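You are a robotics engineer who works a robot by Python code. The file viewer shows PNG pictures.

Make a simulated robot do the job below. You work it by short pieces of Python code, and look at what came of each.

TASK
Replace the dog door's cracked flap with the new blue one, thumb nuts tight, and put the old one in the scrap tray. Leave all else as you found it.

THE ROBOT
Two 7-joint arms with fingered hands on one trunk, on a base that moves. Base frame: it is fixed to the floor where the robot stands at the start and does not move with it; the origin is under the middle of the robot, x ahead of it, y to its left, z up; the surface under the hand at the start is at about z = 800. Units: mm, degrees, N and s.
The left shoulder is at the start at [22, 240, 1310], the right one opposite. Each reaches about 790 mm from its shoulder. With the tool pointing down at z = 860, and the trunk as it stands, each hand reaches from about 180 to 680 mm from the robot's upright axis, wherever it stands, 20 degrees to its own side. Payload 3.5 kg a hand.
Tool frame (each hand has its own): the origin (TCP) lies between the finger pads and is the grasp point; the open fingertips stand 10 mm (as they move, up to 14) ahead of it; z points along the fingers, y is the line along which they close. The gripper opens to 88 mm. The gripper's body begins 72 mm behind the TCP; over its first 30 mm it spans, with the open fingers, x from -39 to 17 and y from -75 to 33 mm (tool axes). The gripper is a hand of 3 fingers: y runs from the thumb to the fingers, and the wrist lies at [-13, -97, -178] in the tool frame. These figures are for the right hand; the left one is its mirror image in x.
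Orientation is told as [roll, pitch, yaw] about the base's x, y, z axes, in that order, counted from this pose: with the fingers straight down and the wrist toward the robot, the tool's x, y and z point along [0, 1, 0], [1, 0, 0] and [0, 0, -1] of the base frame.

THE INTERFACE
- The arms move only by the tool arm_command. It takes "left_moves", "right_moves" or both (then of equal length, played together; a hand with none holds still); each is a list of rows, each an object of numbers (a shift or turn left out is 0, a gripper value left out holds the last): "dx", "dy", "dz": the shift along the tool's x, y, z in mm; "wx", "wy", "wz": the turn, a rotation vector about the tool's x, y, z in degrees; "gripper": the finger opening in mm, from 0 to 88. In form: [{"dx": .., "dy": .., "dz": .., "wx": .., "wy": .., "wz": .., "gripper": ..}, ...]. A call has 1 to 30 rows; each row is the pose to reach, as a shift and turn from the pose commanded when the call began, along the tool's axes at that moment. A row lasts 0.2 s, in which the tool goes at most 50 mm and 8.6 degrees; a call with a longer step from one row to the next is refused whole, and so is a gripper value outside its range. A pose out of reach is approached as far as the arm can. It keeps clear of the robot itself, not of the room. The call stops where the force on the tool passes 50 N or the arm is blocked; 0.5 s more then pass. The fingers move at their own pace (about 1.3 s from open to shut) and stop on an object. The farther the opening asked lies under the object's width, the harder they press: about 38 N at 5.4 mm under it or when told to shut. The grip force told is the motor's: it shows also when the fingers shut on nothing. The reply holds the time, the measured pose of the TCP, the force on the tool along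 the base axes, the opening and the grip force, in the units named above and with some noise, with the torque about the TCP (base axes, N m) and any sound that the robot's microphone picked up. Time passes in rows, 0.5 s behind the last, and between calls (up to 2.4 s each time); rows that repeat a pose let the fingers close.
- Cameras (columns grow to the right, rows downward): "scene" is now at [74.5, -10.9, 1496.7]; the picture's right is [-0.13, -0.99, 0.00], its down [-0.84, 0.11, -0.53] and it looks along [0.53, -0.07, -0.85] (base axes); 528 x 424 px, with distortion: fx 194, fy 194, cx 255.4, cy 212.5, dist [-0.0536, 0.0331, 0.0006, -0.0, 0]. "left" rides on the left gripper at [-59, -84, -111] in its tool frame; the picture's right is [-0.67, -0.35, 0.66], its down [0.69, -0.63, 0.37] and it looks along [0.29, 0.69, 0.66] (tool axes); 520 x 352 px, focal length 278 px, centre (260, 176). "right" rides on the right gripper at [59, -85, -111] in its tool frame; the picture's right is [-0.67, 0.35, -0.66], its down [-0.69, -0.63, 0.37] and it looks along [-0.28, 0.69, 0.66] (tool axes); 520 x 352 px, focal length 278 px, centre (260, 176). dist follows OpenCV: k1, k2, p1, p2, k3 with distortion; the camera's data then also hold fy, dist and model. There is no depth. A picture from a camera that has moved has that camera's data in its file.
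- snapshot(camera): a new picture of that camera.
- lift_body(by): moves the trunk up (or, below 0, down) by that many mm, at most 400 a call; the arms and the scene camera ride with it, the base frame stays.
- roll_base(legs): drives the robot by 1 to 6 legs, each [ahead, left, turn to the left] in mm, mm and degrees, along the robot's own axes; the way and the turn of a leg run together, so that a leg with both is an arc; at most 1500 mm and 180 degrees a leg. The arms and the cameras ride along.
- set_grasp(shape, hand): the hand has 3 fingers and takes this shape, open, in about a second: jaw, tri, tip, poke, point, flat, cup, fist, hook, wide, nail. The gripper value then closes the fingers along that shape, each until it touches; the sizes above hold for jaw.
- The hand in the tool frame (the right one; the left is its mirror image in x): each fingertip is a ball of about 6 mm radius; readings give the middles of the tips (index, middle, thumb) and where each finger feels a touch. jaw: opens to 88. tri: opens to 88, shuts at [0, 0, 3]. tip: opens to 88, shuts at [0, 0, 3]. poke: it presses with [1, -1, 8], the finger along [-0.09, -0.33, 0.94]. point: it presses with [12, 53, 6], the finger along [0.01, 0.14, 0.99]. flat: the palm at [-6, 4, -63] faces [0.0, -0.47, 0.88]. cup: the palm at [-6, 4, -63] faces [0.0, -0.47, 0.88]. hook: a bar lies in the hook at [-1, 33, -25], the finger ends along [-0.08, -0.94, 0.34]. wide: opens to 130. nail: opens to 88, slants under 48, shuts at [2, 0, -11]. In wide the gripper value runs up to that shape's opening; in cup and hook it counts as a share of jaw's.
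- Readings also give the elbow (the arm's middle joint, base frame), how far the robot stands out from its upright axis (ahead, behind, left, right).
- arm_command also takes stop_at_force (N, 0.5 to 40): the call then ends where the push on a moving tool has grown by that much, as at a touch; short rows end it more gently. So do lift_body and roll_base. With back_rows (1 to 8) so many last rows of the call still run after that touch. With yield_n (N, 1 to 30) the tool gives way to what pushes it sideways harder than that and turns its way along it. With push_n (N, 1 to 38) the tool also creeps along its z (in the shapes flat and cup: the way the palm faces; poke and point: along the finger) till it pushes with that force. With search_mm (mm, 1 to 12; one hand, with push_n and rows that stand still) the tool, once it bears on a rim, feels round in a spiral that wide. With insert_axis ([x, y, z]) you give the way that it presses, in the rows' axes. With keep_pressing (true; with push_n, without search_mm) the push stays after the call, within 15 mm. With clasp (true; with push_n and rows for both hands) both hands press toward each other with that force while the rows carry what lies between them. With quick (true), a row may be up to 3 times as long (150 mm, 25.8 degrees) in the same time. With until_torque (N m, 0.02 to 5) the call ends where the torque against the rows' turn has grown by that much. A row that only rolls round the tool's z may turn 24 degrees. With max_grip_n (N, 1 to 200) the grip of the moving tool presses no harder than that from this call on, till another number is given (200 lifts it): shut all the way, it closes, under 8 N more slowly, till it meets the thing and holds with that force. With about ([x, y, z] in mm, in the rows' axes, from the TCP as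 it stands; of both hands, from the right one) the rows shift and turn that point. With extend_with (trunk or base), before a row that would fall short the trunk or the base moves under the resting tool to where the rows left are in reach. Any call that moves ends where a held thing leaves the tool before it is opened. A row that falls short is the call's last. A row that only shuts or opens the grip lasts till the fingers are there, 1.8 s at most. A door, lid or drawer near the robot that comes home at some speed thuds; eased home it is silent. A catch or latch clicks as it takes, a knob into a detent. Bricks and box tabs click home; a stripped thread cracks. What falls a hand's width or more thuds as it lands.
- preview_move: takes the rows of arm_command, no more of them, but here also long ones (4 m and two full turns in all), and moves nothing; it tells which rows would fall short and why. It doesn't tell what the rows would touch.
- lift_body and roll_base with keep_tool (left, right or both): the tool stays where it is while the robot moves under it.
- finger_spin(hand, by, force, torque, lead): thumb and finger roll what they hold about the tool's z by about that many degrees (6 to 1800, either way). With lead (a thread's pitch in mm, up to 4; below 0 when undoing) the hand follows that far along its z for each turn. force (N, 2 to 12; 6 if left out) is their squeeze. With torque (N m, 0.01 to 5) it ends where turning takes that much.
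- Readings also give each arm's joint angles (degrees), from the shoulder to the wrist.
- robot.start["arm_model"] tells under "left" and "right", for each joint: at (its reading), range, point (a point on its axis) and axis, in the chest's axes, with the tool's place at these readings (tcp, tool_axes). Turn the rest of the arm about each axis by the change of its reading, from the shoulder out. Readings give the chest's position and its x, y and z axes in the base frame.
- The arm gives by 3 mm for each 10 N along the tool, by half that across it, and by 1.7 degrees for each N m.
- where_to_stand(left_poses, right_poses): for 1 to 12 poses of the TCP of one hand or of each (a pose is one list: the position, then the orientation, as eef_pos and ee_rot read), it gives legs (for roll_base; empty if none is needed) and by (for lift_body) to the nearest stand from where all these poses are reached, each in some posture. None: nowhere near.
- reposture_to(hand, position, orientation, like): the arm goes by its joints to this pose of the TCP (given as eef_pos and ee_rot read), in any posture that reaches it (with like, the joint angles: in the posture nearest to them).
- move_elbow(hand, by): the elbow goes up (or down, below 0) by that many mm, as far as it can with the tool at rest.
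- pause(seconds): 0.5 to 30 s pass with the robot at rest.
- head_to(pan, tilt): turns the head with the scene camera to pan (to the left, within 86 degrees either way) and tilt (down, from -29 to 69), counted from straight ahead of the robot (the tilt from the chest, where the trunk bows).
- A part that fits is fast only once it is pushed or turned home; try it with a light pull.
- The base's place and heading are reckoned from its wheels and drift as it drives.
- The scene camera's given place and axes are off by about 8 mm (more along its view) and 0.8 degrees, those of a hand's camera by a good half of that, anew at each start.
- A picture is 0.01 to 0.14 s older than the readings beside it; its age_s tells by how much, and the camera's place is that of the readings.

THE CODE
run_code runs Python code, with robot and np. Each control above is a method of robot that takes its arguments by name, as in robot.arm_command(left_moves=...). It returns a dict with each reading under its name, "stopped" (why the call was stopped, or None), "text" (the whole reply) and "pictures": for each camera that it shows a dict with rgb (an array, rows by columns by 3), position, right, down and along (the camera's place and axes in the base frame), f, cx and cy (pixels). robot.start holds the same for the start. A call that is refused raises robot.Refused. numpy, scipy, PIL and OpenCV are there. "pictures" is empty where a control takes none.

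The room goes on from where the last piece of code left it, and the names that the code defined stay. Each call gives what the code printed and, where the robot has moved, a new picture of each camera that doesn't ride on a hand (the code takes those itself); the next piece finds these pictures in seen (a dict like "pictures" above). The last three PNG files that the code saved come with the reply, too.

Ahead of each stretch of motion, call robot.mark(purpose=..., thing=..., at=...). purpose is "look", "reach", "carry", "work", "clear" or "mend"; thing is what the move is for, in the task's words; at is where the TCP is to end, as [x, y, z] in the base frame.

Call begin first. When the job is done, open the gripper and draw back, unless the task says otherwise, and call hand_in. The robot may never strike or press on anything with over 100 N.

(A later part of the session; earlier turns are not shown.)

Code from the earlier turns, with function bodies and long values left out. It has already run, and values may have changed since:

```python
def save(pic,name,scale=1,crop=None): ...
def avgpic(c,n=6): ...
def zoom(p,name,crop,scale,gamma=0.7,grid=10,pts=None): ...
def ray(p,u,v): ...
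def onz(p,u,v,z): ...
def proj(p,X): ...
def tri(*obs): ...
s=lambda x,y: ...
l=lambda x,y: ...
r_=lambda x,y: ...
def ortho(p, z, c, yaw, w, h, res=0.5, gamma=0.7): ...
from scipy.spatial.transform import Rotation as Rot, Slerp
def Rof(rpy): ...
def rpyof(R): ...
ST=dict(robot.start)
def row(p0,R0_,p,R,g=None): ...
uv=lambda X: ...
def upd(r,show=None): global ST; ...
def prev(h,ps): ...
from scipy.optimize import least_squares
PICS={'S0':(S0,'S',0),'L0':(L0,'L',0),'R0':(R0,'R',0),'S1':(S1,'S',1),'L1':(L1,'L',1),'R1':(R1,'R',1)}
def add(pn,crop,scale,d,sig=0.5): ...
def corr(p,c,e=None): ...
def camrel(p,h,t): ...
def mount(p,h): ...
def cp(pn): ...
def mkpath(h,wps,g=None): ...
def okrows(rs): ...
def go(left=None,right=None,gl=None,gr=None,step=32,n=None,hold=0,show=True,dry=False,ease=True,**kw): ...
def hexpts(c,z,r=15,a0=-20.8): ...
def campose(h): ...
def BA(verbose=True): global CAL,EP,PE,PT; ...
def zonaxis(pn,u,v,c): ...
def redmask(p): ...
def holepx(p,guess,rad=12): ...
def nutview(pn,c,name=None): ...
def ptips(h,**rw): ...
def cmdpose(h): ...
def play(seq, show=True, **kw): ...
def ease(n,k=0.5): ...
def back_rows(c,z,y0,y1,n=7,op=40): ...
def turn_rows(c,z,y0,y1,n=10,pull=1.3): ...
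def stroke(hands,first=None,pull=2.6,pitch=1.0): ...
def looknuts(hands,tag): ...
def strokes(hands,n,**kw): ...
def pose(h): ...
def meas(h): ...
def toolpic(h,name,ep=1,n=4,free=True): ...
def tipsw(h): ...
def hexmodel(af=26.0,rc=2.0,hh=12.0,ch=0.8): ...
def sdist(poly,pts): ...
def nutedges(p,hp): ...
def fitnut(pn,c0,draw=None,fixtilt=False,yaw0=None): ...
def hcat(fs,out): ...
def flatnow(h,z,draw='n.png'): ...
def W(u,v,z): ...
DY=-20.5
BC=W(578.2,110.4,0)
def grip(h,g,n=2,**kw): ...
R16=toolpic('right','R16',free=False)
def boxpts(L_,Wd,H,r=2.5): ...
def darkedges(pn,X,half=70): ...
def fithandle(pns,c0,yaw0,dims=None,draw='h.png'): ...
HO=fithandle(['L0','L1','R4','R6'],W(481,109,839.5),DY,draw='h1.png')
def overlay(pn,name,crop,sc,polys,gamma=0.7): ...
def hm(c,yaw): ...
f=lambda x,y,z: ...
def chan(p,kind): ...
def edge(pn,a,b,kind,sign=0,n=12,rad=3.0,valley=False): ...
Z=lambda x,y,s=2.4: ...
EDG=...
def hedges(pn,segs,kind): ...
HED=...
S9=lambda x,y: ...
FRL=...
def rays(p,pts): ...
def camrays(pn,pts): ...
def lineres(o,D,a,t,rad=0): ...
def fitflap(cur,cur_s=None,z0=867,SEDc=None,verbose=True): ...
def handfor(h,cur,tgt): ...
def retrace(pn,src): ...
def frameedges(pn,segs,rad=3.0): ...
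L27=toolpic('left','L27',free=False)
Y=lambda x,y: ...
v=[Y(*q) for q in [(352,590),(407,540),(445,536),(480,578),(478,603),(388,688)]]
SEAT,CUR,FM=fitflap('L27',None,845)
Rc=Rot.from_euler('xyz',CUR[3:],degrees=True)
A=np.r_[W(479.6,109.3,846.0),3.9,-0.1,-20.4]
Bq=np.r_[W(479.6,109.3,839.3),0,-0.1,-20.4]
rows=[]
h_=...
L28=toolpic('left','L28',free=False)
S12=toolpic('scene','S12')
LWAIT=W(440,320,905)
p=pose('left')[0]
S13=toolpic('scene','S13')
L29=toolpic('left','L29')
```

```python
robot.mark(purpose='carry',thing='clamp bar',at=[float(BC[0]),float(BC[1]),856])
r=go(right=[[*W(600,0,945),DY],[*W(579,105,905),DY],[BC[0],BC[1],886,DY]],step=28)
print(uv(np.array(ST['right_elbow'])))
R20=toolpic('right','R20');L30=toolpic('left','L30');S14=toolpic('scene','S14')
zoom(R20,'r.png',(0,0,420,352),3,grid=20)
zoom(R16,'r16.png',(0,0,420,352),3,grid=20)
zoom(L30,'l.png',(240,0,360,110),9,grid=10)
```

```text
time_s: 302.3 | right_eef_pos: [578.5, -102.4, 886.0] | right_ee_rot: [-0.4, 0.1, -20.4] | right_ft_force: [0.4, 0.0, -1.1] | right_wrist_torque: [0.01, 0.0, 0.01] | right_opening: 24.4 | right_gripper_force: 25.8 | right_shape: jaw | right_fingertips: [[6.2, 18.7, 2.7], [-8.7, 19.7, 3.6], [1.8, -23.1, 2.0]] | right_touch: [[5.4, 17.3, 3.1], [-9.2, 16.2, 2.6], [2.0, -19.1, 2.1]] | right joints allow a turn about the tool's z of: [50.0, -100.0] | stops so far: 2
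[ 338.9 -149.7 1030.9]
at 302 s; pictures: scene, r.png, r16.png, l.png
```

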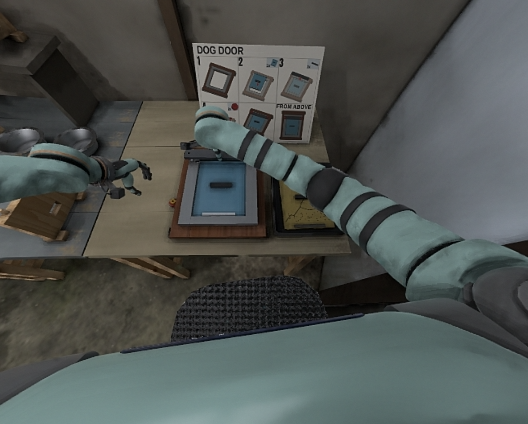

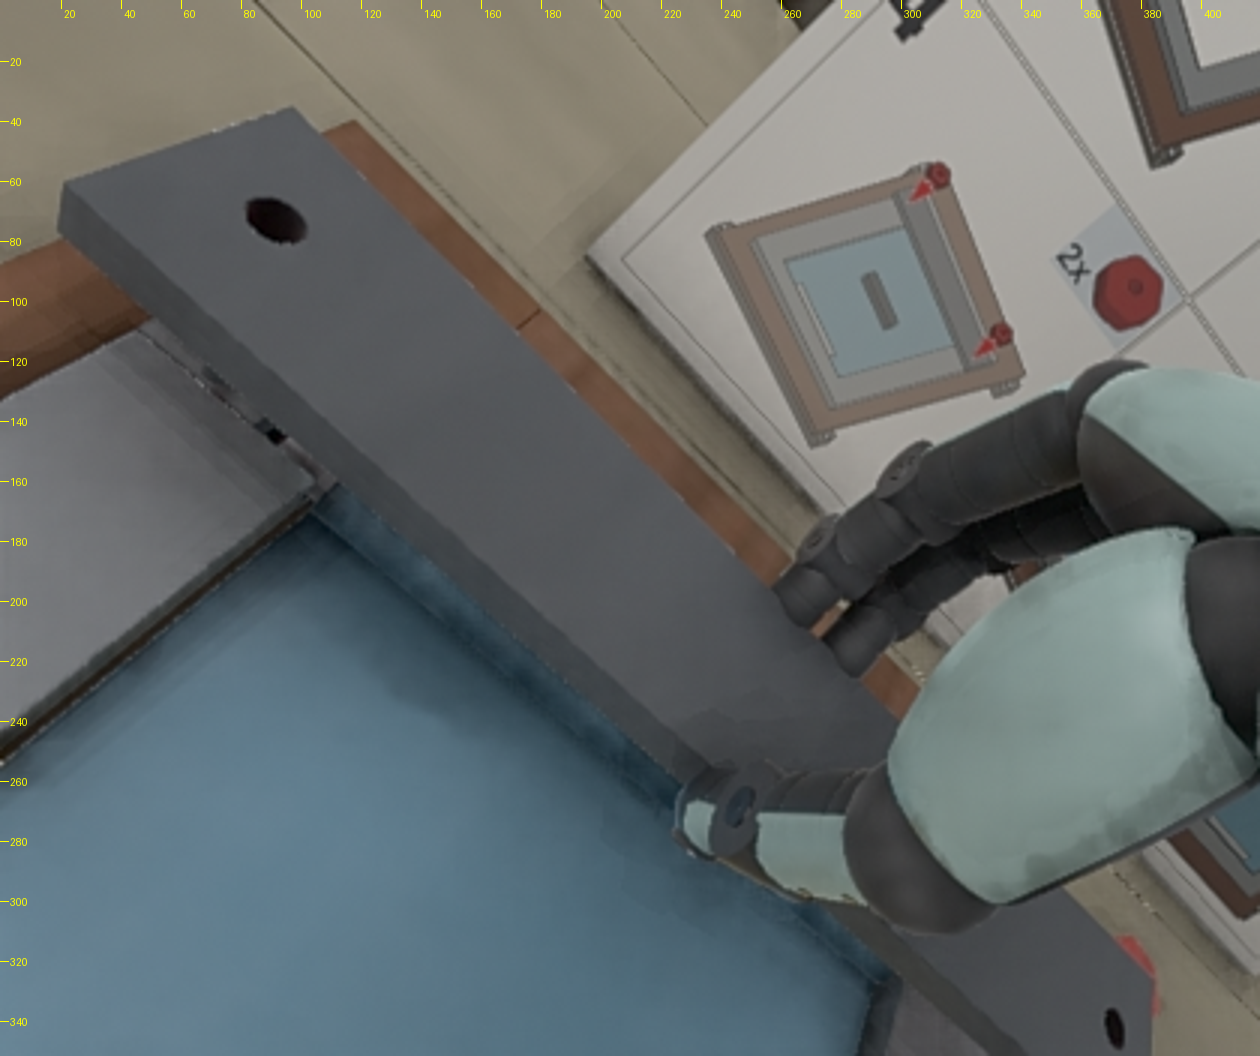

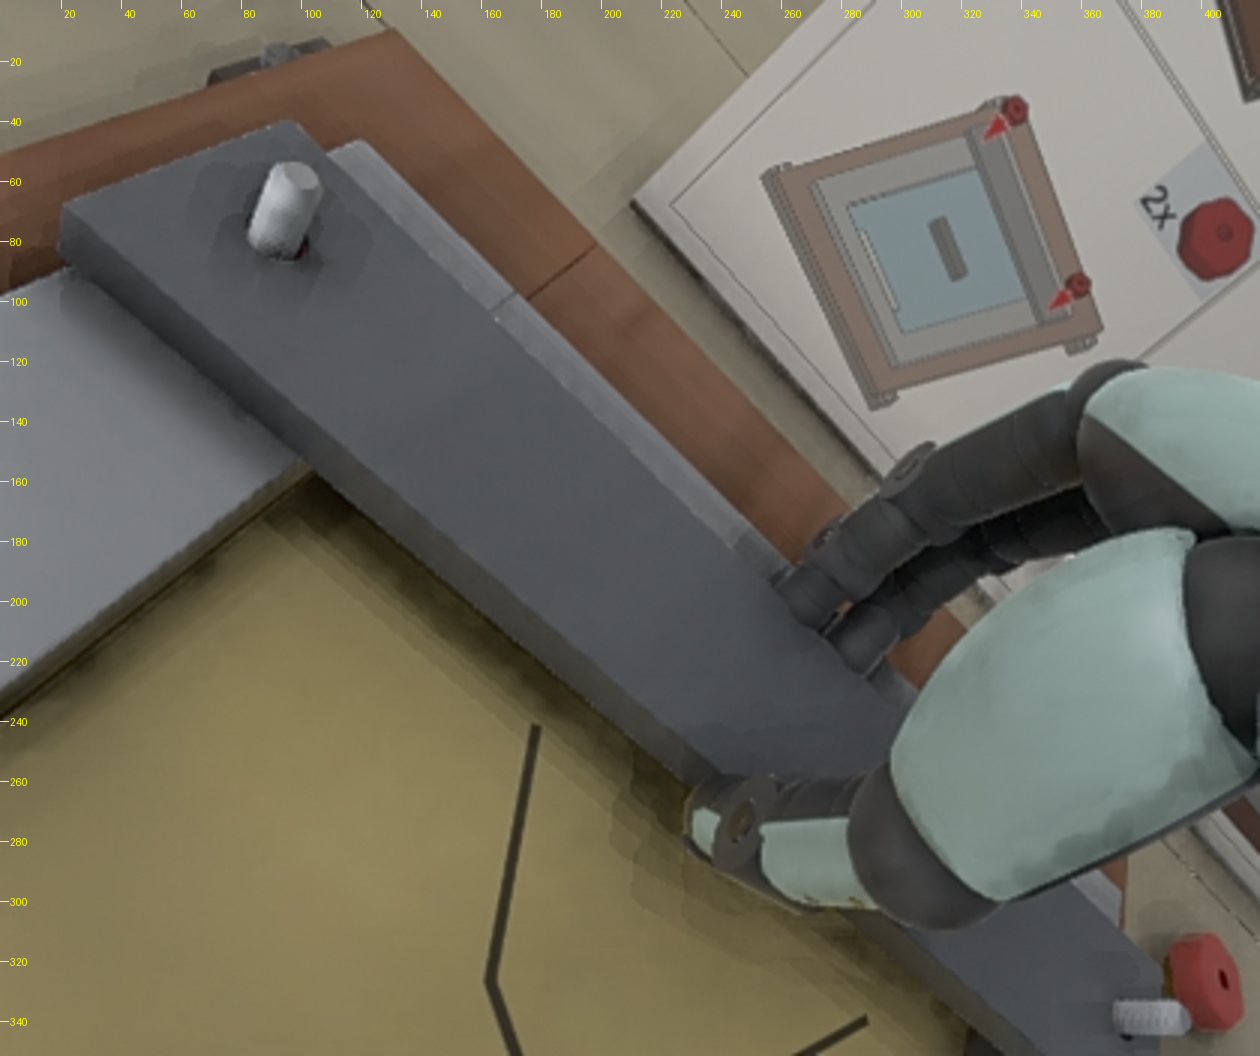

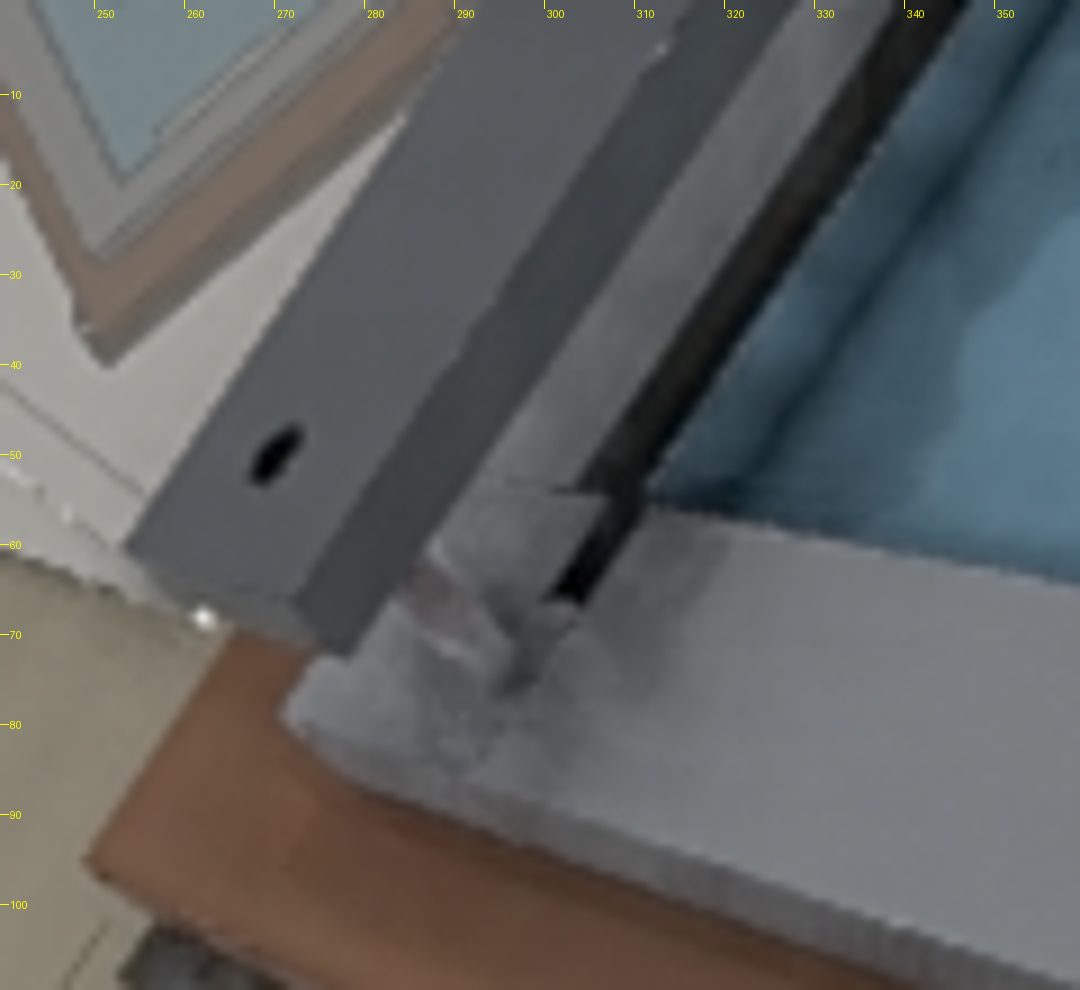

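```python
T3=lambda x,y:np.array([x/3-.5,y/3-.5]);T9=lambda x,y:np.array([240+x/9-.5,y/9-.5])
def E2(pn,f,segs,kind='lum',**k): return np.vstack([edge(pn,f(*a),f(*b),kind,n=n,**k) for a,b,n in segs])
BE={'R16':{'endL':E2('R16',T3,[((80,197),(275,124),8)],'red'),'nt':E2('R16',T3,[((85,220),(690,737),12),((920,935),(1035,1036),4)],rad=2),'nb':E2('R16',T3,[((85,270),(290,443),5),((850,918),(985,1033),4)],rad=2),
 'ft':E2('R16',T3,[((300,129),(320,146),2),((345,167),(700,508),8),((1075,893),(1110,924),2)],rad=2),'endR':E2('R16',T3,[((1162,975),(1162,992),2)],rad=2)},
'R20':{'endL':E2('R20',T3,[((80,178),(275,112),8)],'red'),'nt':E2('R20',T3,[((85,200),(680,735),12),((915,940),(1025,1040),4)],rad=2.5),'nb':E2('R20',T3,[((75,247),(140,305),3),((350,495),(665,785),6)],'blue',rad=2),
 'ft':E2('R20',T3,[((305,120),(760,573),12),((1075,898),(1112,936),2)],'red',rad=2.5),'endR':E2('R20',T3,[((1152,1020),(1151,1048),3)],'red',rad=2)},
'L30':{'ft':E2('L30',T9,[((140,520),(390,140),8)],rad=2),'nt':E2('L30',T9,[((310,580),(670,20),8)],rad=2),'nb':E2('L30',T9,[((360,635),(785,20),8)],rad=2)}}
BH={'R20':{1:holepx(R20,T3(276,221),14)[0],-1:holepx(R20,T3(1114,1029),9)[0]},'L30':{1:holepx(L30,T9(276,455),6)[0]}}
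BPT={'L30':{(18,1,0):T9(125,548),(-18,1,0):T9(293,603),(-18,1,-1):T9(347,659)},'R20':{(18,1,0):T3(293,107),(-18,1,0):T3(64,183),(-18,1,-1):T3(58,232),(18,-1,0):T3(1153,977)},'R16':{(18,1,0):T3(291,120),(-18,1,0):T3(63,205),(18,-1,0):T3(1162,968)}}
FE={'R16':{'wL':E2('R16',T3,[((10,152),(190,94),5)],'red'),'wF':E2('R16',T3,[((405,42),(830,482),10)],'red'),'iL':E2('R16',T3,[((20,677),(280,472),6)],'yel',rad=2),'fL':E2('R16',T3,[((8,293),(55,273),3)],'red'),'fF':E2('R16',T3,[((372,150),(780,548),10)],'red')},
'R20':{'wL':E2('R20',T3,[((8,260),(55,241),3),((330,130),(348,123),2)],'red'),'wF':E2('R20',T3,[((368,132),(780,553),10)],'red'),'iL':E2('R20',T3,[((15,727),(290,502),6)],rad=2),'fL':E2('R20',T3,[((8,398),(140,326),4)],'red')},
'L30':{'wF':E2('L30',T9,[((100,842),(220,648),4)],'red',rad=2),'iL':E2('L30',T9,[((770,527),(1070,582),6)],'blue',rad=2)}}
FPT={'R16':{'woodFL':T3(395,29),'woodSeamL':T3(596,245),'frameFL':T3(359,141),'Lstud':T3(299,177)},'R20':{'woodFL':T3(356,120),'woodSeamL':T3(541,310)},'L30':{'woodFL':T9(82,860),'frameFL':T9(278,715)}}
for pn,cr,sc in [('R16',(0,0,420,352),3),('R20',(0,0,420,352),3),('L30',(240,0,360,110),9)]:
    zoom(PICS[pn][0],pn+'.png',cr,sc,grid=0,pts=np.vstack(list(BE[pn].values())+list(FE[pn].values())+list(BH.get(pn,{}).values())))
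def fitbar(curs,z0):
    cams=['R16']+curs;base={k:cp(k) for k in cams};C0=W(578.1,110.5,0);RD=Rot.from_euler('z',-20.43,degrees=True).as_matrix()
    CB={(pn,k):camrays(pn,v) for pn in cams for k,v in BE[pn].items()};CF={(pn,k):camrays(pn,v) for pn in cams for k,v in FE[pn].items()}
    m0=np.array([18,117.5,9.5,103.9,0]);f0=np.array([139.8,79.9,80.3,116.3,35.9]);pn_=['woodFL','woodSeamL','frameFL','Lstud']
    x0=np.r_[m0,f0,BC[:2],856,0,0,-20.43,BC[:2],z0,0,0,-20.43,np.zeros(12),np.zeros(6*len(cams))]
    def res(x):
        m=x[:5];f=x[5:10];dp={k:x[22+3*i:25+3*i] for i,k in enumerate(pn_)};dc={k:x[34+6*i:40+6*i] for i,k in enumerate(cams)};out=[]
        for pn in cams:
            c=corr(base[pn],dc[pn]);M=np.array([c['right'],c['down'],c['along']]);P_=x[10:16] if pn=='R16' else x[16:22];R_=Rot.from_euler('xyz',P_[3:],degrees=True).as_matrix()
            for k in BE[pn]:
                a,t={'endL':([0,m[1],0],[1,0,0]),'endR':([0,-m[1],0],[1,0,0]),'nt':([-m[0],0,0],[0,1,0]),'nb':([-m[0],0,-m[2]],[0,1,0]),'ft':([m[0],0,0],[0,1,0])}[k]
                out.append(lineres(c['position'],CB[pn,k]@M,P_[:3]+R_@a,R_@t)*278/0.6)
            for sg,q in BH.get(pn,{}).items(): out.append((proj(c,P_[:3]+R_@[m[4],sg*m[3],0])-q)/0.4)
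            for (a,b,d),q in BPT.get(pn,{}).items(): out.append((proj(c,P_[:3]+R_@[np.sign(a)*m[0],b*m[1],d*m[2]])-q)/0.8)
            for k in FE[pn]:
                a,t={'wL':([0,f[0],832.5],[1,0,0]),'wF':([f[1],0,832.5],[0,1,0]),'iL':([0,f[2],846.7],[1,0,0]),'fL':([0,f[3],846.7],[1,0,0]),'fF':([f[4],0,846.7],[0,1,0])}[k]
                out.append(lineres(c['position'],CF[pn,k]@M,C0+RD@a,RD@t)*278/0.7)
            for k,q in FPT[pn].items(): out.append((proj(c,PT[k]+dp[k])-q)/0.7)
        out+=[(m-m0)/[.4,.6,.6,.3,.4],(f-f0)/.4,(x[12:15]-[846.7+m[2],0,0])/[.3,.1,.2],x[22:34]/0.6]+[dc[k]/[1,1,1,.15,.15,.15] for k in cams]
        return np.concatenate(out)
    s_=least_squares(res,x0,x_scale='jac',loss='soft_l1',max_nfev=40);x=s_.x;sd=np.sqrt(np.diag(np.linalg.inv(s_.jac.T@s_.jac)))
    print('rms',np.sqrt(np.mean(s_.fun**2)),x[:5],x[5:10],'Lstud',uv(PT['Lstud']+x[31:34]))
    for nm,a in (('seat',10),('cur',16)):
        R_=Rot.from_euler('xyz',x[a+3:a+6],degrees=True);print(nm,uv(x[a:a+3]),np.round(x[a+3:a+6],2).tolist(),np.round(sd[a:a+6],2).tolist(),'holes',[uv(x[a:a+3]+R_.apply([x[4],sg*x[3],0])) for sg in (1,-1)])
    print({k:np.round(x[34+6*i:40+6*i],2).tolist() for i,k in enumerate(cams)})
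    return x[10:16],x[16:22]
BS,BCUR=fitbar(['R20','L30'],886)
```

```text
rms 0.4197440747892991 [ 17.8 117.6   9.7 104.    0. ] [139.4  80.2  80.9 115.9  35.9] Lstud [577.7 214.5 869.2]
seat [578.3 110.5 856.5] [-0.03, 0.01, -20.71] [0.51, 0.42, 0.33, 0.1, 0.19, 0.16] holes [array([578.1, 214.6, 856.4]), array([578.5,   6.5, 856.5])]
cur [576.5 111.7 885.8] [-0.02, 0.46, -21.72] [0.6, 0.46, 0.55, 0.21, 0.38, 0.18] holes [array([578.2, 215.7, 885.8]), array([574.8,   7.7, 885.9])]
{'R16': [0.03, -0.75, -0.19, 0.06, -0.1, 0.17], 'R20': [-0.14, 0.42, 0.34, 0.05, 0.0, -0.02], 'L30': [-0.37, 0.41, 0.06, -0.03, -0.02, 0.0]}
at 302 s; pictures: R16.png, R20.png, L30.png
```

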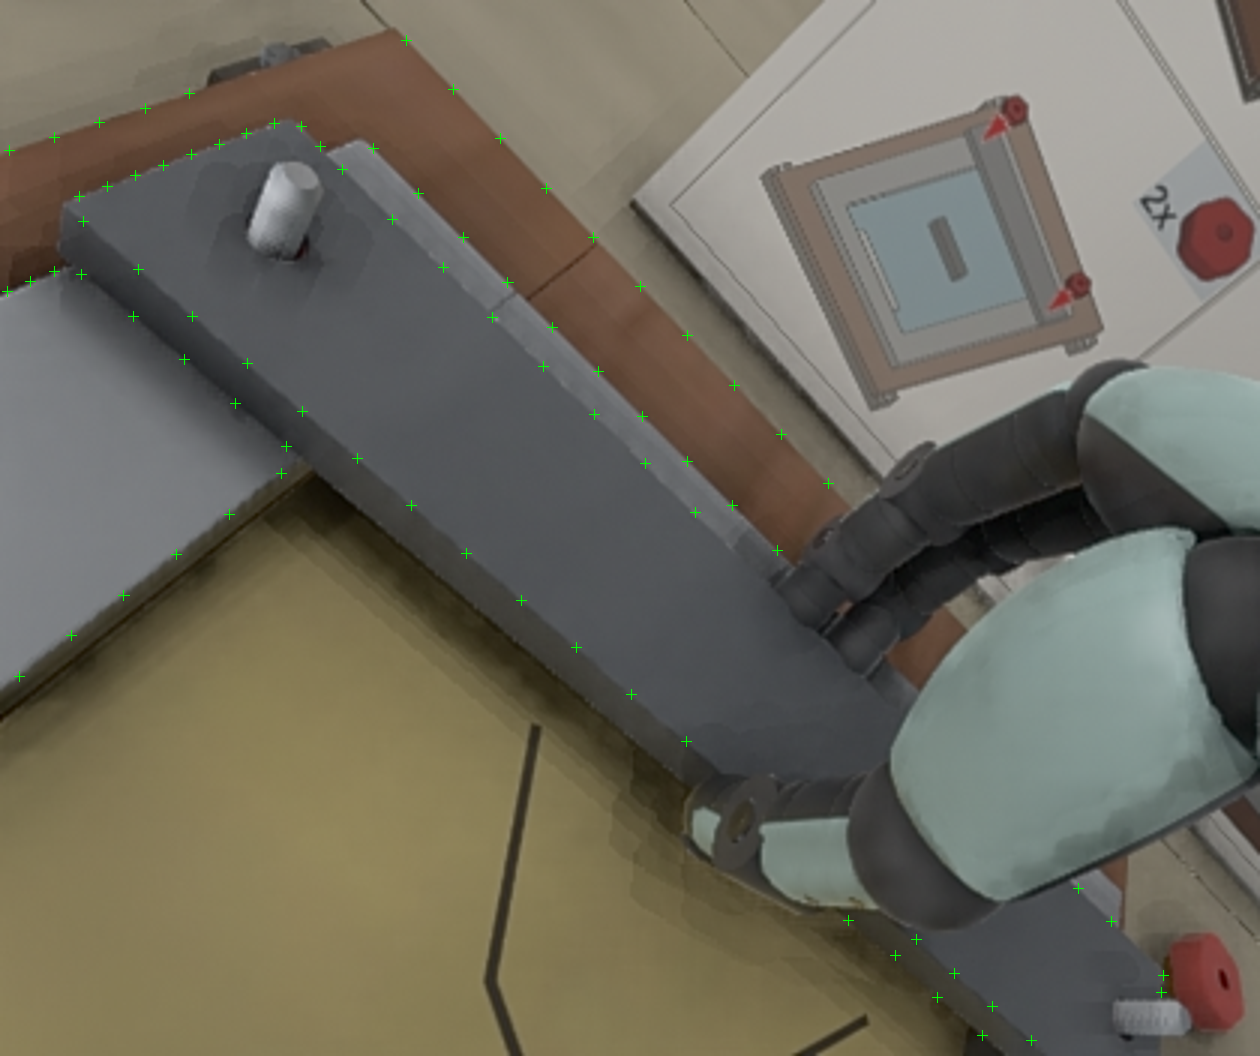

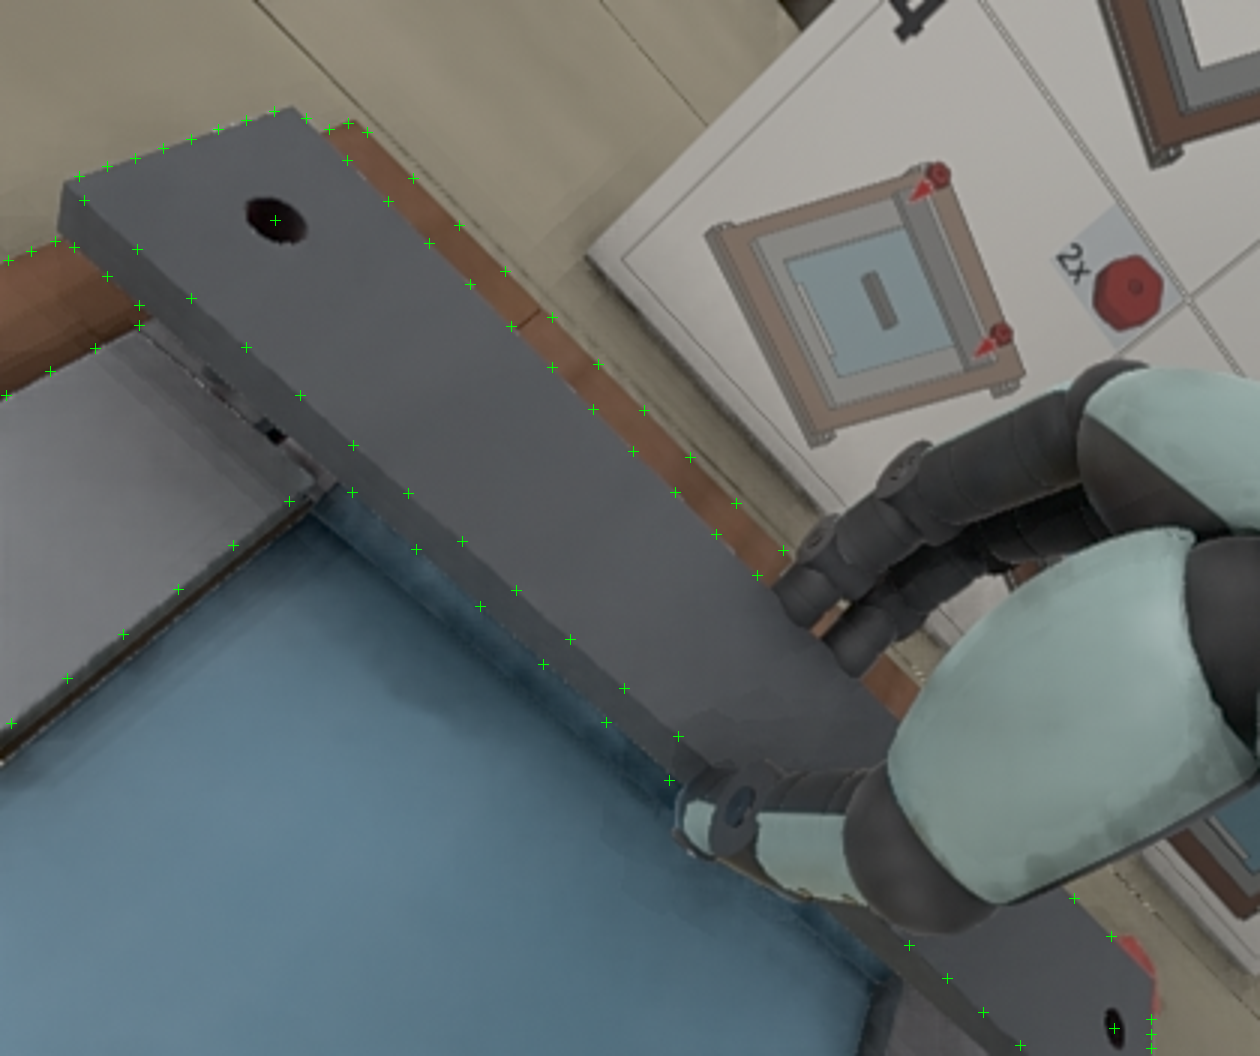

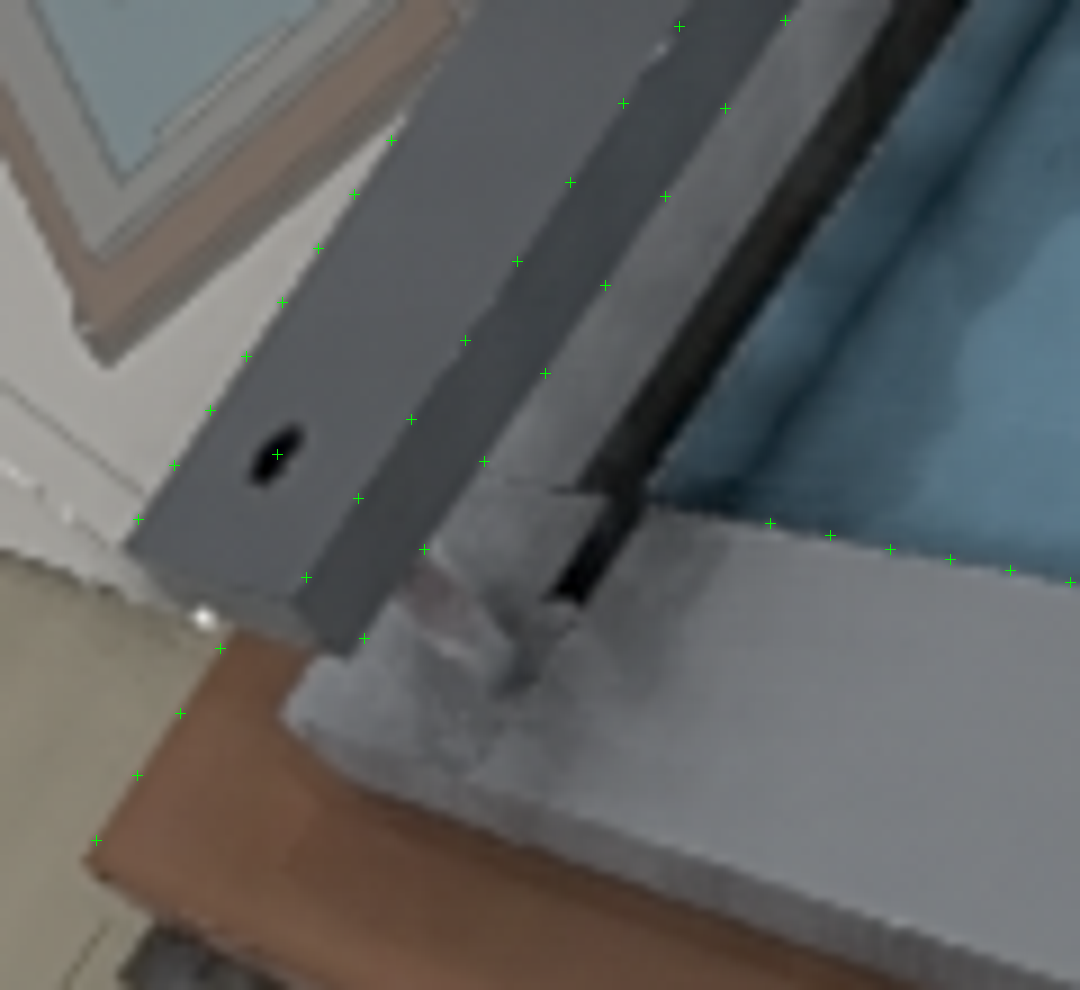

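```python
rows=[]
for z in [884,882,880.5,879,877,875,872,869,866,863,860,857.5,855.5,853.5]:
    h_=handfor('right',BCUR,np.r_[W(578.2,110.5,z),0,0,-20.58]) if not rows else h_
    rows.append((h_[:3]+[0,0,z-884],h_[3:],None))
r=play({'right':rows},stop_at_force=4)
print(pose('right')[0])
R21=toolpic('right','R21',free=False);L31=toolpic('left','L31')
zoom(R21,'r.png',(0,0,420,352),3,grid=20)
zoom(L31,'l.png',(240,0,360,110),9,grid=10)
```

```text
STOPPED: stopped in row 14 (right hand): the force on the tool changed by as much as was asked; the commanded pose now lies on the row's line, as far along as the tool got
time_s: 305.9 | right_eef_pos: [582.4, -102.6, 855.8] | right_ee_rot: [0.2, -0.4, -19.5] | right_ft_force: [-0.2, 0.0, 0.3] | right_wrist_torque: [0.02, -0.02, -0.03] | right_opening: 24.4 | right_gripper_force: 26.1 | right_shape: jaw | right_fingertips: [[6.2, 18.7, 2.7], [-8.7, 19.7, 3.6], [1.4, -22.9, 1.8]] | right_touch: [[6.7, 17.2, 1.9], [-8.5, 16.2, 2.2], [0.9, -18.9, 1.4]] | right joints allow a turn about the tool's z of: [40.0, -90.0] | stops so far: 2 | stopped in row 14 (right hand): the force on the tool changed by as much as was asked; the commanded pose now lies on the row's line, as far along as the tool got
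[ 580.8 -103.9  855.6]
at 306 s; pictures: scene, r.png, l.png
```

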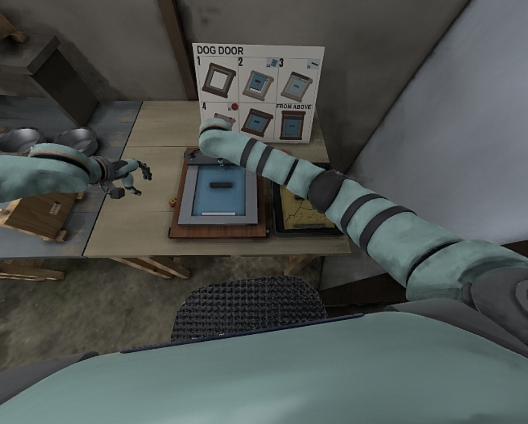

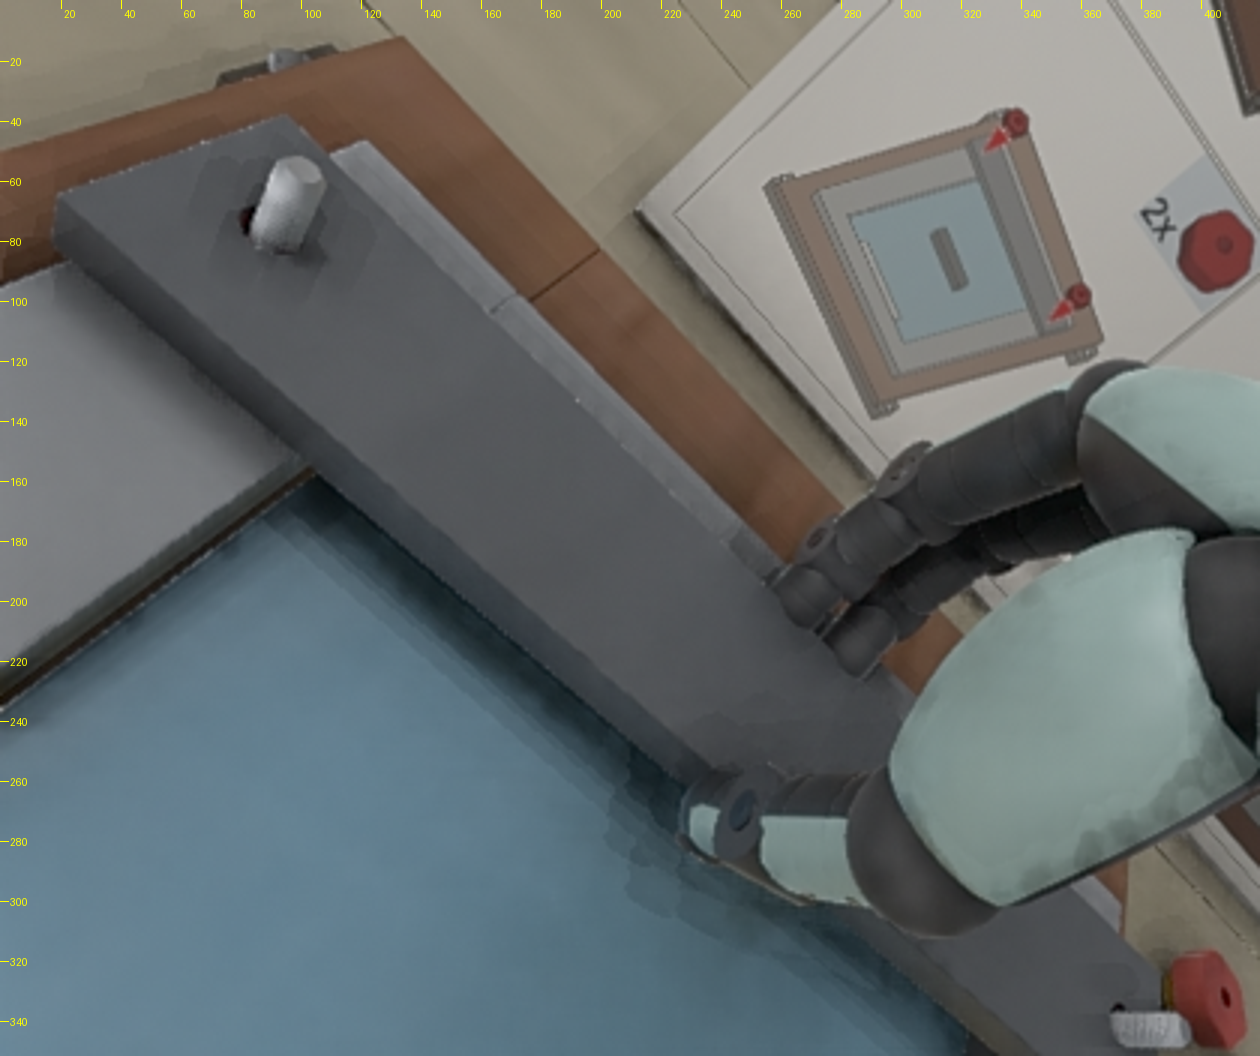

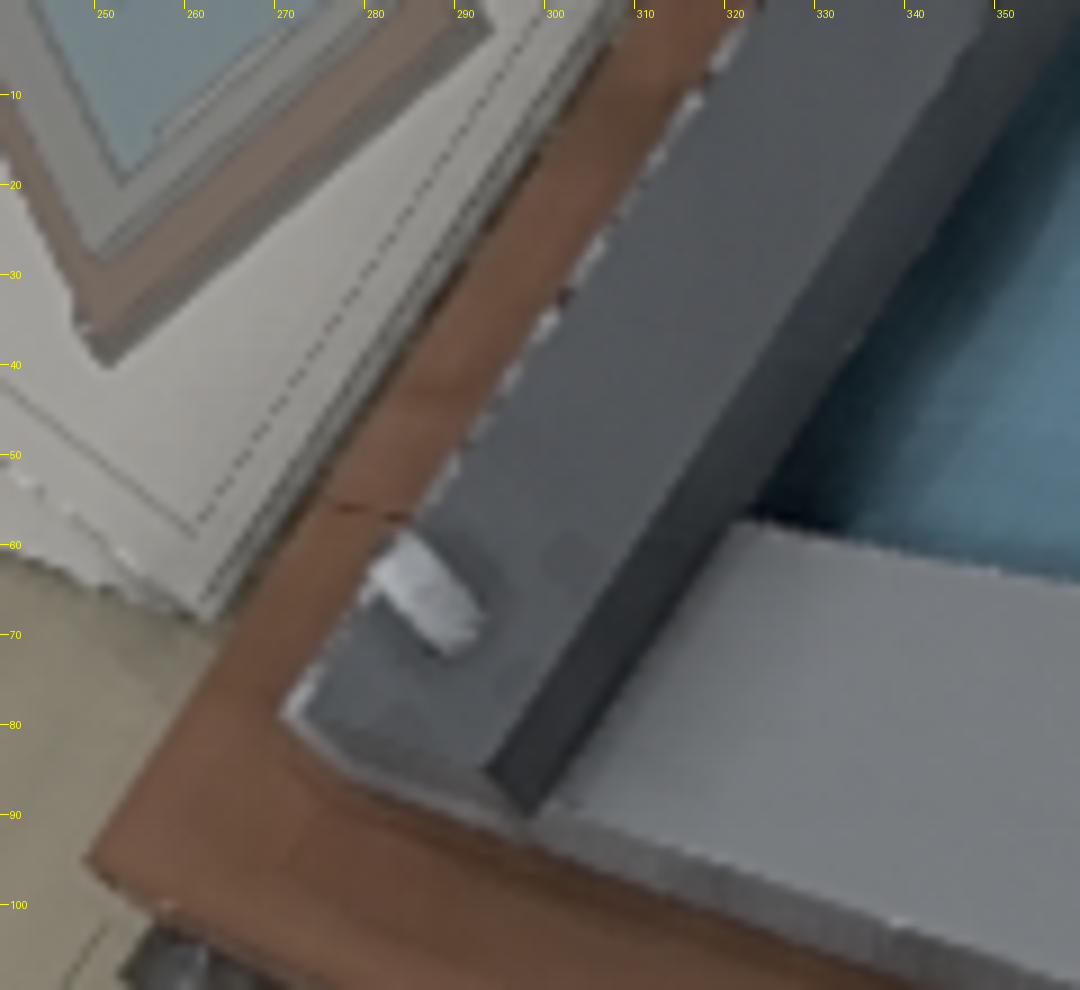

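```python
c,ax,fl,cost=fitnut('R13',PT['RnutT'],'/tmp/a.png',fixtilt=True);print(c,fl,cost)
c2,ax,fl2,cost=fitnut('R19',PT['RnutT'],'/tmp/b.png',fixtilt=True);print(c2,fl2,cost)
RN=PT['RnutT'].copy();RY=(fl+fl2)/2;print(RY)
robot.mark(purpose='clear',thing='clamp bar',at=[float(BC[0]),float(BC[1]),895])
r=grip('right',52,n=1)
p=pose('right')[0]
robot.mark(purpose='reach',thing='right thumb nut',at=[float(RN[0]),float(RN[1]),814])
r=go(right=[[p[0],p[1],885,-19],[*W(600,20,912),-5],[*W(640,-90,885),15],[RN[0],RN[1],850,RY]],step=32)
upd(robot.set_grasp(shape='tip',hand='right'))
print(uv(np.array(ST['right_elbow'])))
R22=toolpic('right','R22');hp=holepx(R22,proj(cp('R22'),RN))[0];print(onz(cp('R22'),*hp,816.5),RN)
c,ax,fl,cost=fitnut('R22',RN,'n.png',fixtilt=True);print(c,fl,cost)
zoom(R22,'r.png',(0,0,520,352),2.4,grid=20)
```

```text
[ 567.5 -333.1  817.4] 25.55573871248153 6.501993255168552
[ 566.6 -333.2  817.5] 23.956765041964083 4.391793376558207
24.75625187722281
time_s: 307.4 | right_eef_pos: [582.4, -102.7, 855.8] | right_ee_rot: [0.2, -0.4, -19.4] | right_ft_force: [-0.6, -0.3, 0.4] | right_mean force: [-0.14, -0.15, -0.17] | right_wrist_torque: [-0.03, -0.02, 0.01] | right_opening: 51.2 | right_gripper_force: 0.1 | right_shape: jaw | right_fingertips: [[5.3, 31.9, 3.7], [-9.4, 31.6, 2.2], [-0.8, -32.3, 1.8]] | right joints allow a turn about the tool's z of: [40.0, -90.0] | stops so far: 2
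time_s: 310.1 | right_eef_pos: [566.7, -334.6, 850.4] | right_ee_rot: [0.2, -0.1, 24.9] | right_ft_force: [0.1, 1.0, -0.6] | right_wrist_torque: [0.0, -0.01, -0.02] | right_opening: 51.2 | right_gripper_force: 0.1 | right_shape: jaw | right_fingertips: [[5.3, 31.9, 3.7], [-9.4, 31.6, 2.2], [-0.8, -32.3, 1.8]] | right joints allow a turn about the tool's z of: [120.0, -40.0] | stops so far: 2
[ 330.7 -324.4 1030.1]
[ 568.1 -333.   816.5] [ 567.7 -332.9  816.5]
[ 567.1 -332.8  818. ] 28.992124030557793 10.639853113280061
at 311 s; pictures: scene, b.png, n.png, r.png
```

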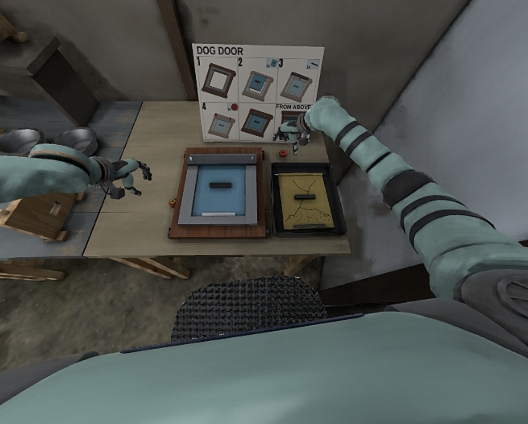

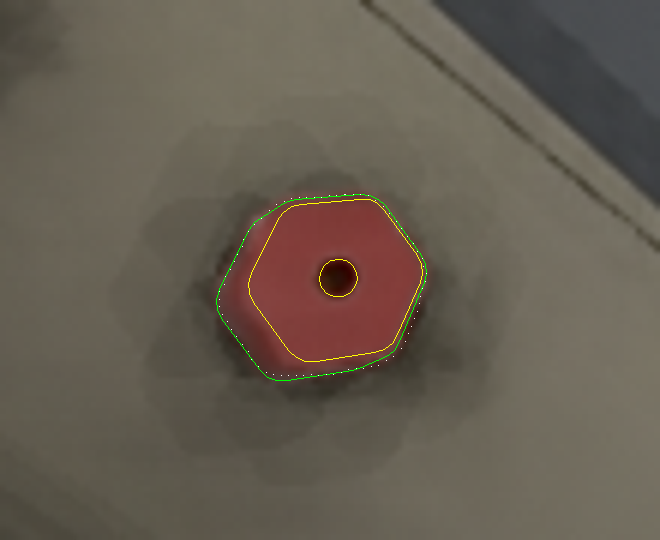

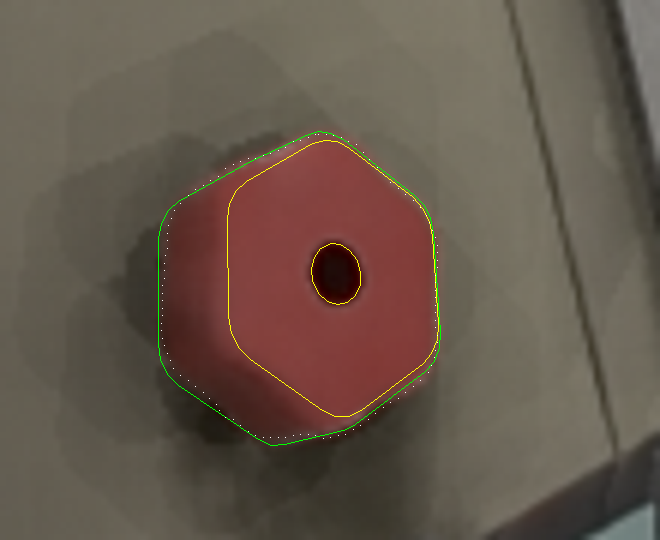

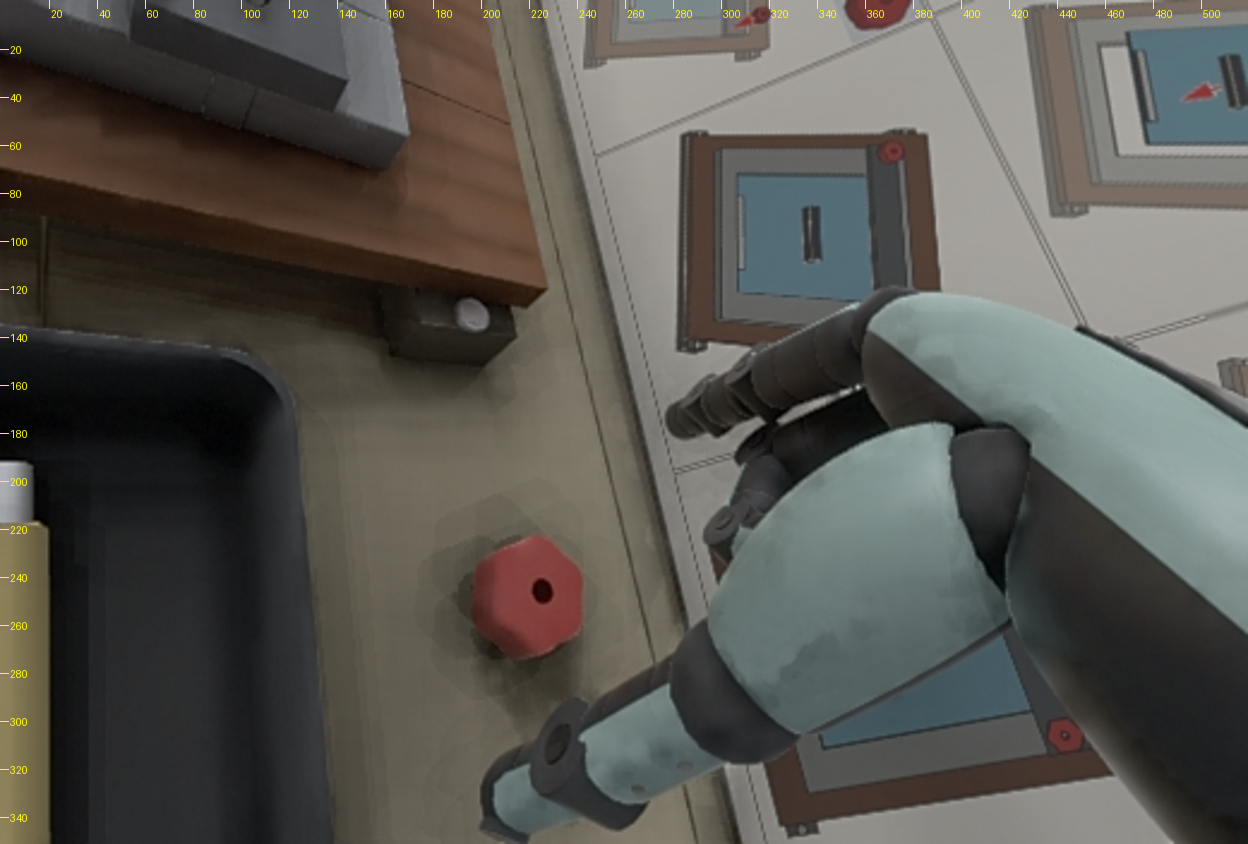

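```python
r=go(right=[[RN[0],RN[1],813.8,26]],n=5,gr=38)
R23=toolpic('right','R23');hp=holepx(R23,proj(cp('R23'),RN))[0];print('hole',hp,onz(cp('R23'),*hp,816.5))
r=grip('right',0,n=1,max_grip_n=12)
R24=toolpic('right','R24');hp=holepx(R24,proj(cp('R24'),RN))[0];print('hole',hp,onz(cp('R24'),*hp,816.5))
c,ax,fl,cost=fitnut('R24',RN,'/tmp/a.png');print(c,np.degrees(ax[:2]),fl,cost)
SR=np.array([543.1,-199.4,869.2])
robot.mark(purpose='carry',thing='right thumb nut',at=[float(SR[0]),float(SR[1]),877])
r=go(right=[[RN[0],RN[1],850,28],[*W(620,-65,895),45],[SR[0],SR[1],894,60]],step=26)
R25=toolpic('right','R25');hp=holepx(R25,proj(cp('R25'),pose('right')[0]+[0,0,3]))[0];print('hole',hp)
c,ax,fl,cost=fitnut('R25',pose('right')[0]+[0,0,3],'/tmp/b.png');print(c,np.degrees(ax[:2]),fl,cost)
hcat(['/tmp/a.png','/tmp/b.png'],'n.png')
zoom(R25,'r.png',(120,100,400,320),4,grid=20,pts=[proj(cp('R25'),[SR[0],SR[1],z]) for z in (856.5,869.2)]+[proj(cp('R25'),PT[k]) for k in ['innerFR','frameFR','barNRt','barFRt']])
S15=toolpic('scene','S15');zoom(S15,'s.png',(225,125,285,175),14,grid=10)
```

```text
time_s: 312.5 | right_eef_pos: [566.4, -332.3, 812.6] | right_ee_rot: [0.2, 0.1, 25.8] | right_ft_force: [-0.2, -0.2, 0.2] | right_wrist_torque: [0.02, 0.01, 0.0] | right_opening: 37.1 | right_gripper_force: 0.0 | right_shape: tip | right_fingertips: [[0.7, 25.2, 3.1], [-7.4, -2.4, -40.1], [0.1, -25.7, 2.8]] | right joints allow a turn about the tool's z of: [120.0, -30.0] | stops so far: 2
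hole [266.5 231.5] [ 568.4 -333.   816.5]
time_s: 314.0 | right_eef_pos: [566.7, -331.9, 812.9] | right_ee_rot: [0.2, 0.1, 25.8] | right_ft_force: [0.0, 0.7, 0.3] | right_mean force: [0.0, -0.11, 0.26] | right_wrist_torque: [0.01, 0.02, 0.02] | right_opening: 26.1 | right_gripper_force: 12.2 | right_shape: tip | right_fingertips: [[-0.3, 18.1, 2.8], [-7.1, -2.9, -44.7], [0.3, -18.2, 2.1]] | right_touch: [[-0.6, 15.7, 3.9], -, [1.1, -13.8, 2.1]] | right joints allow a turn about the tool's z of: [120.0, -30.0] | stops so far: 2
hole [267.4 230.7] [ 569.7 -332.8  816.5]
[ 569.8 -332.8  816.4] [-3.5 -4.4] 24.98128311012018 21.100975088019272
time_s: 316.4 | right_eef_pos: [543.3, -198.5, 893.7] | right_ee_rot: [0.1, -0.2, 60.2] | right_ft_force: [0.0, 0.0, 0.4] | right_wrist_torque: [-0.01, -0.02, -0.01] | right_opening: 25.7 | right_gripper_force: 11.8 | right_shape: tip | right_fingertips: [[-0.3, 18.1, 2.8], [-6.4, -1.7, -50.2], [0.3, -18.2, 2.1]] | right_touch: [[-1.1, 14.7, 2.8], -, [1.1, -13.4, 2.3]] | right joints allow a turn about the tool's z of: [170.0, -40.0] | stops so far: 2
hole [267.5 231.1]
[ 544.5 -198.5  897.5] [-1.7 -7.4] 59.00542510029386 23.349057450698144
at 316 s; pictures: scene, n.png, r.png, s.png
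```

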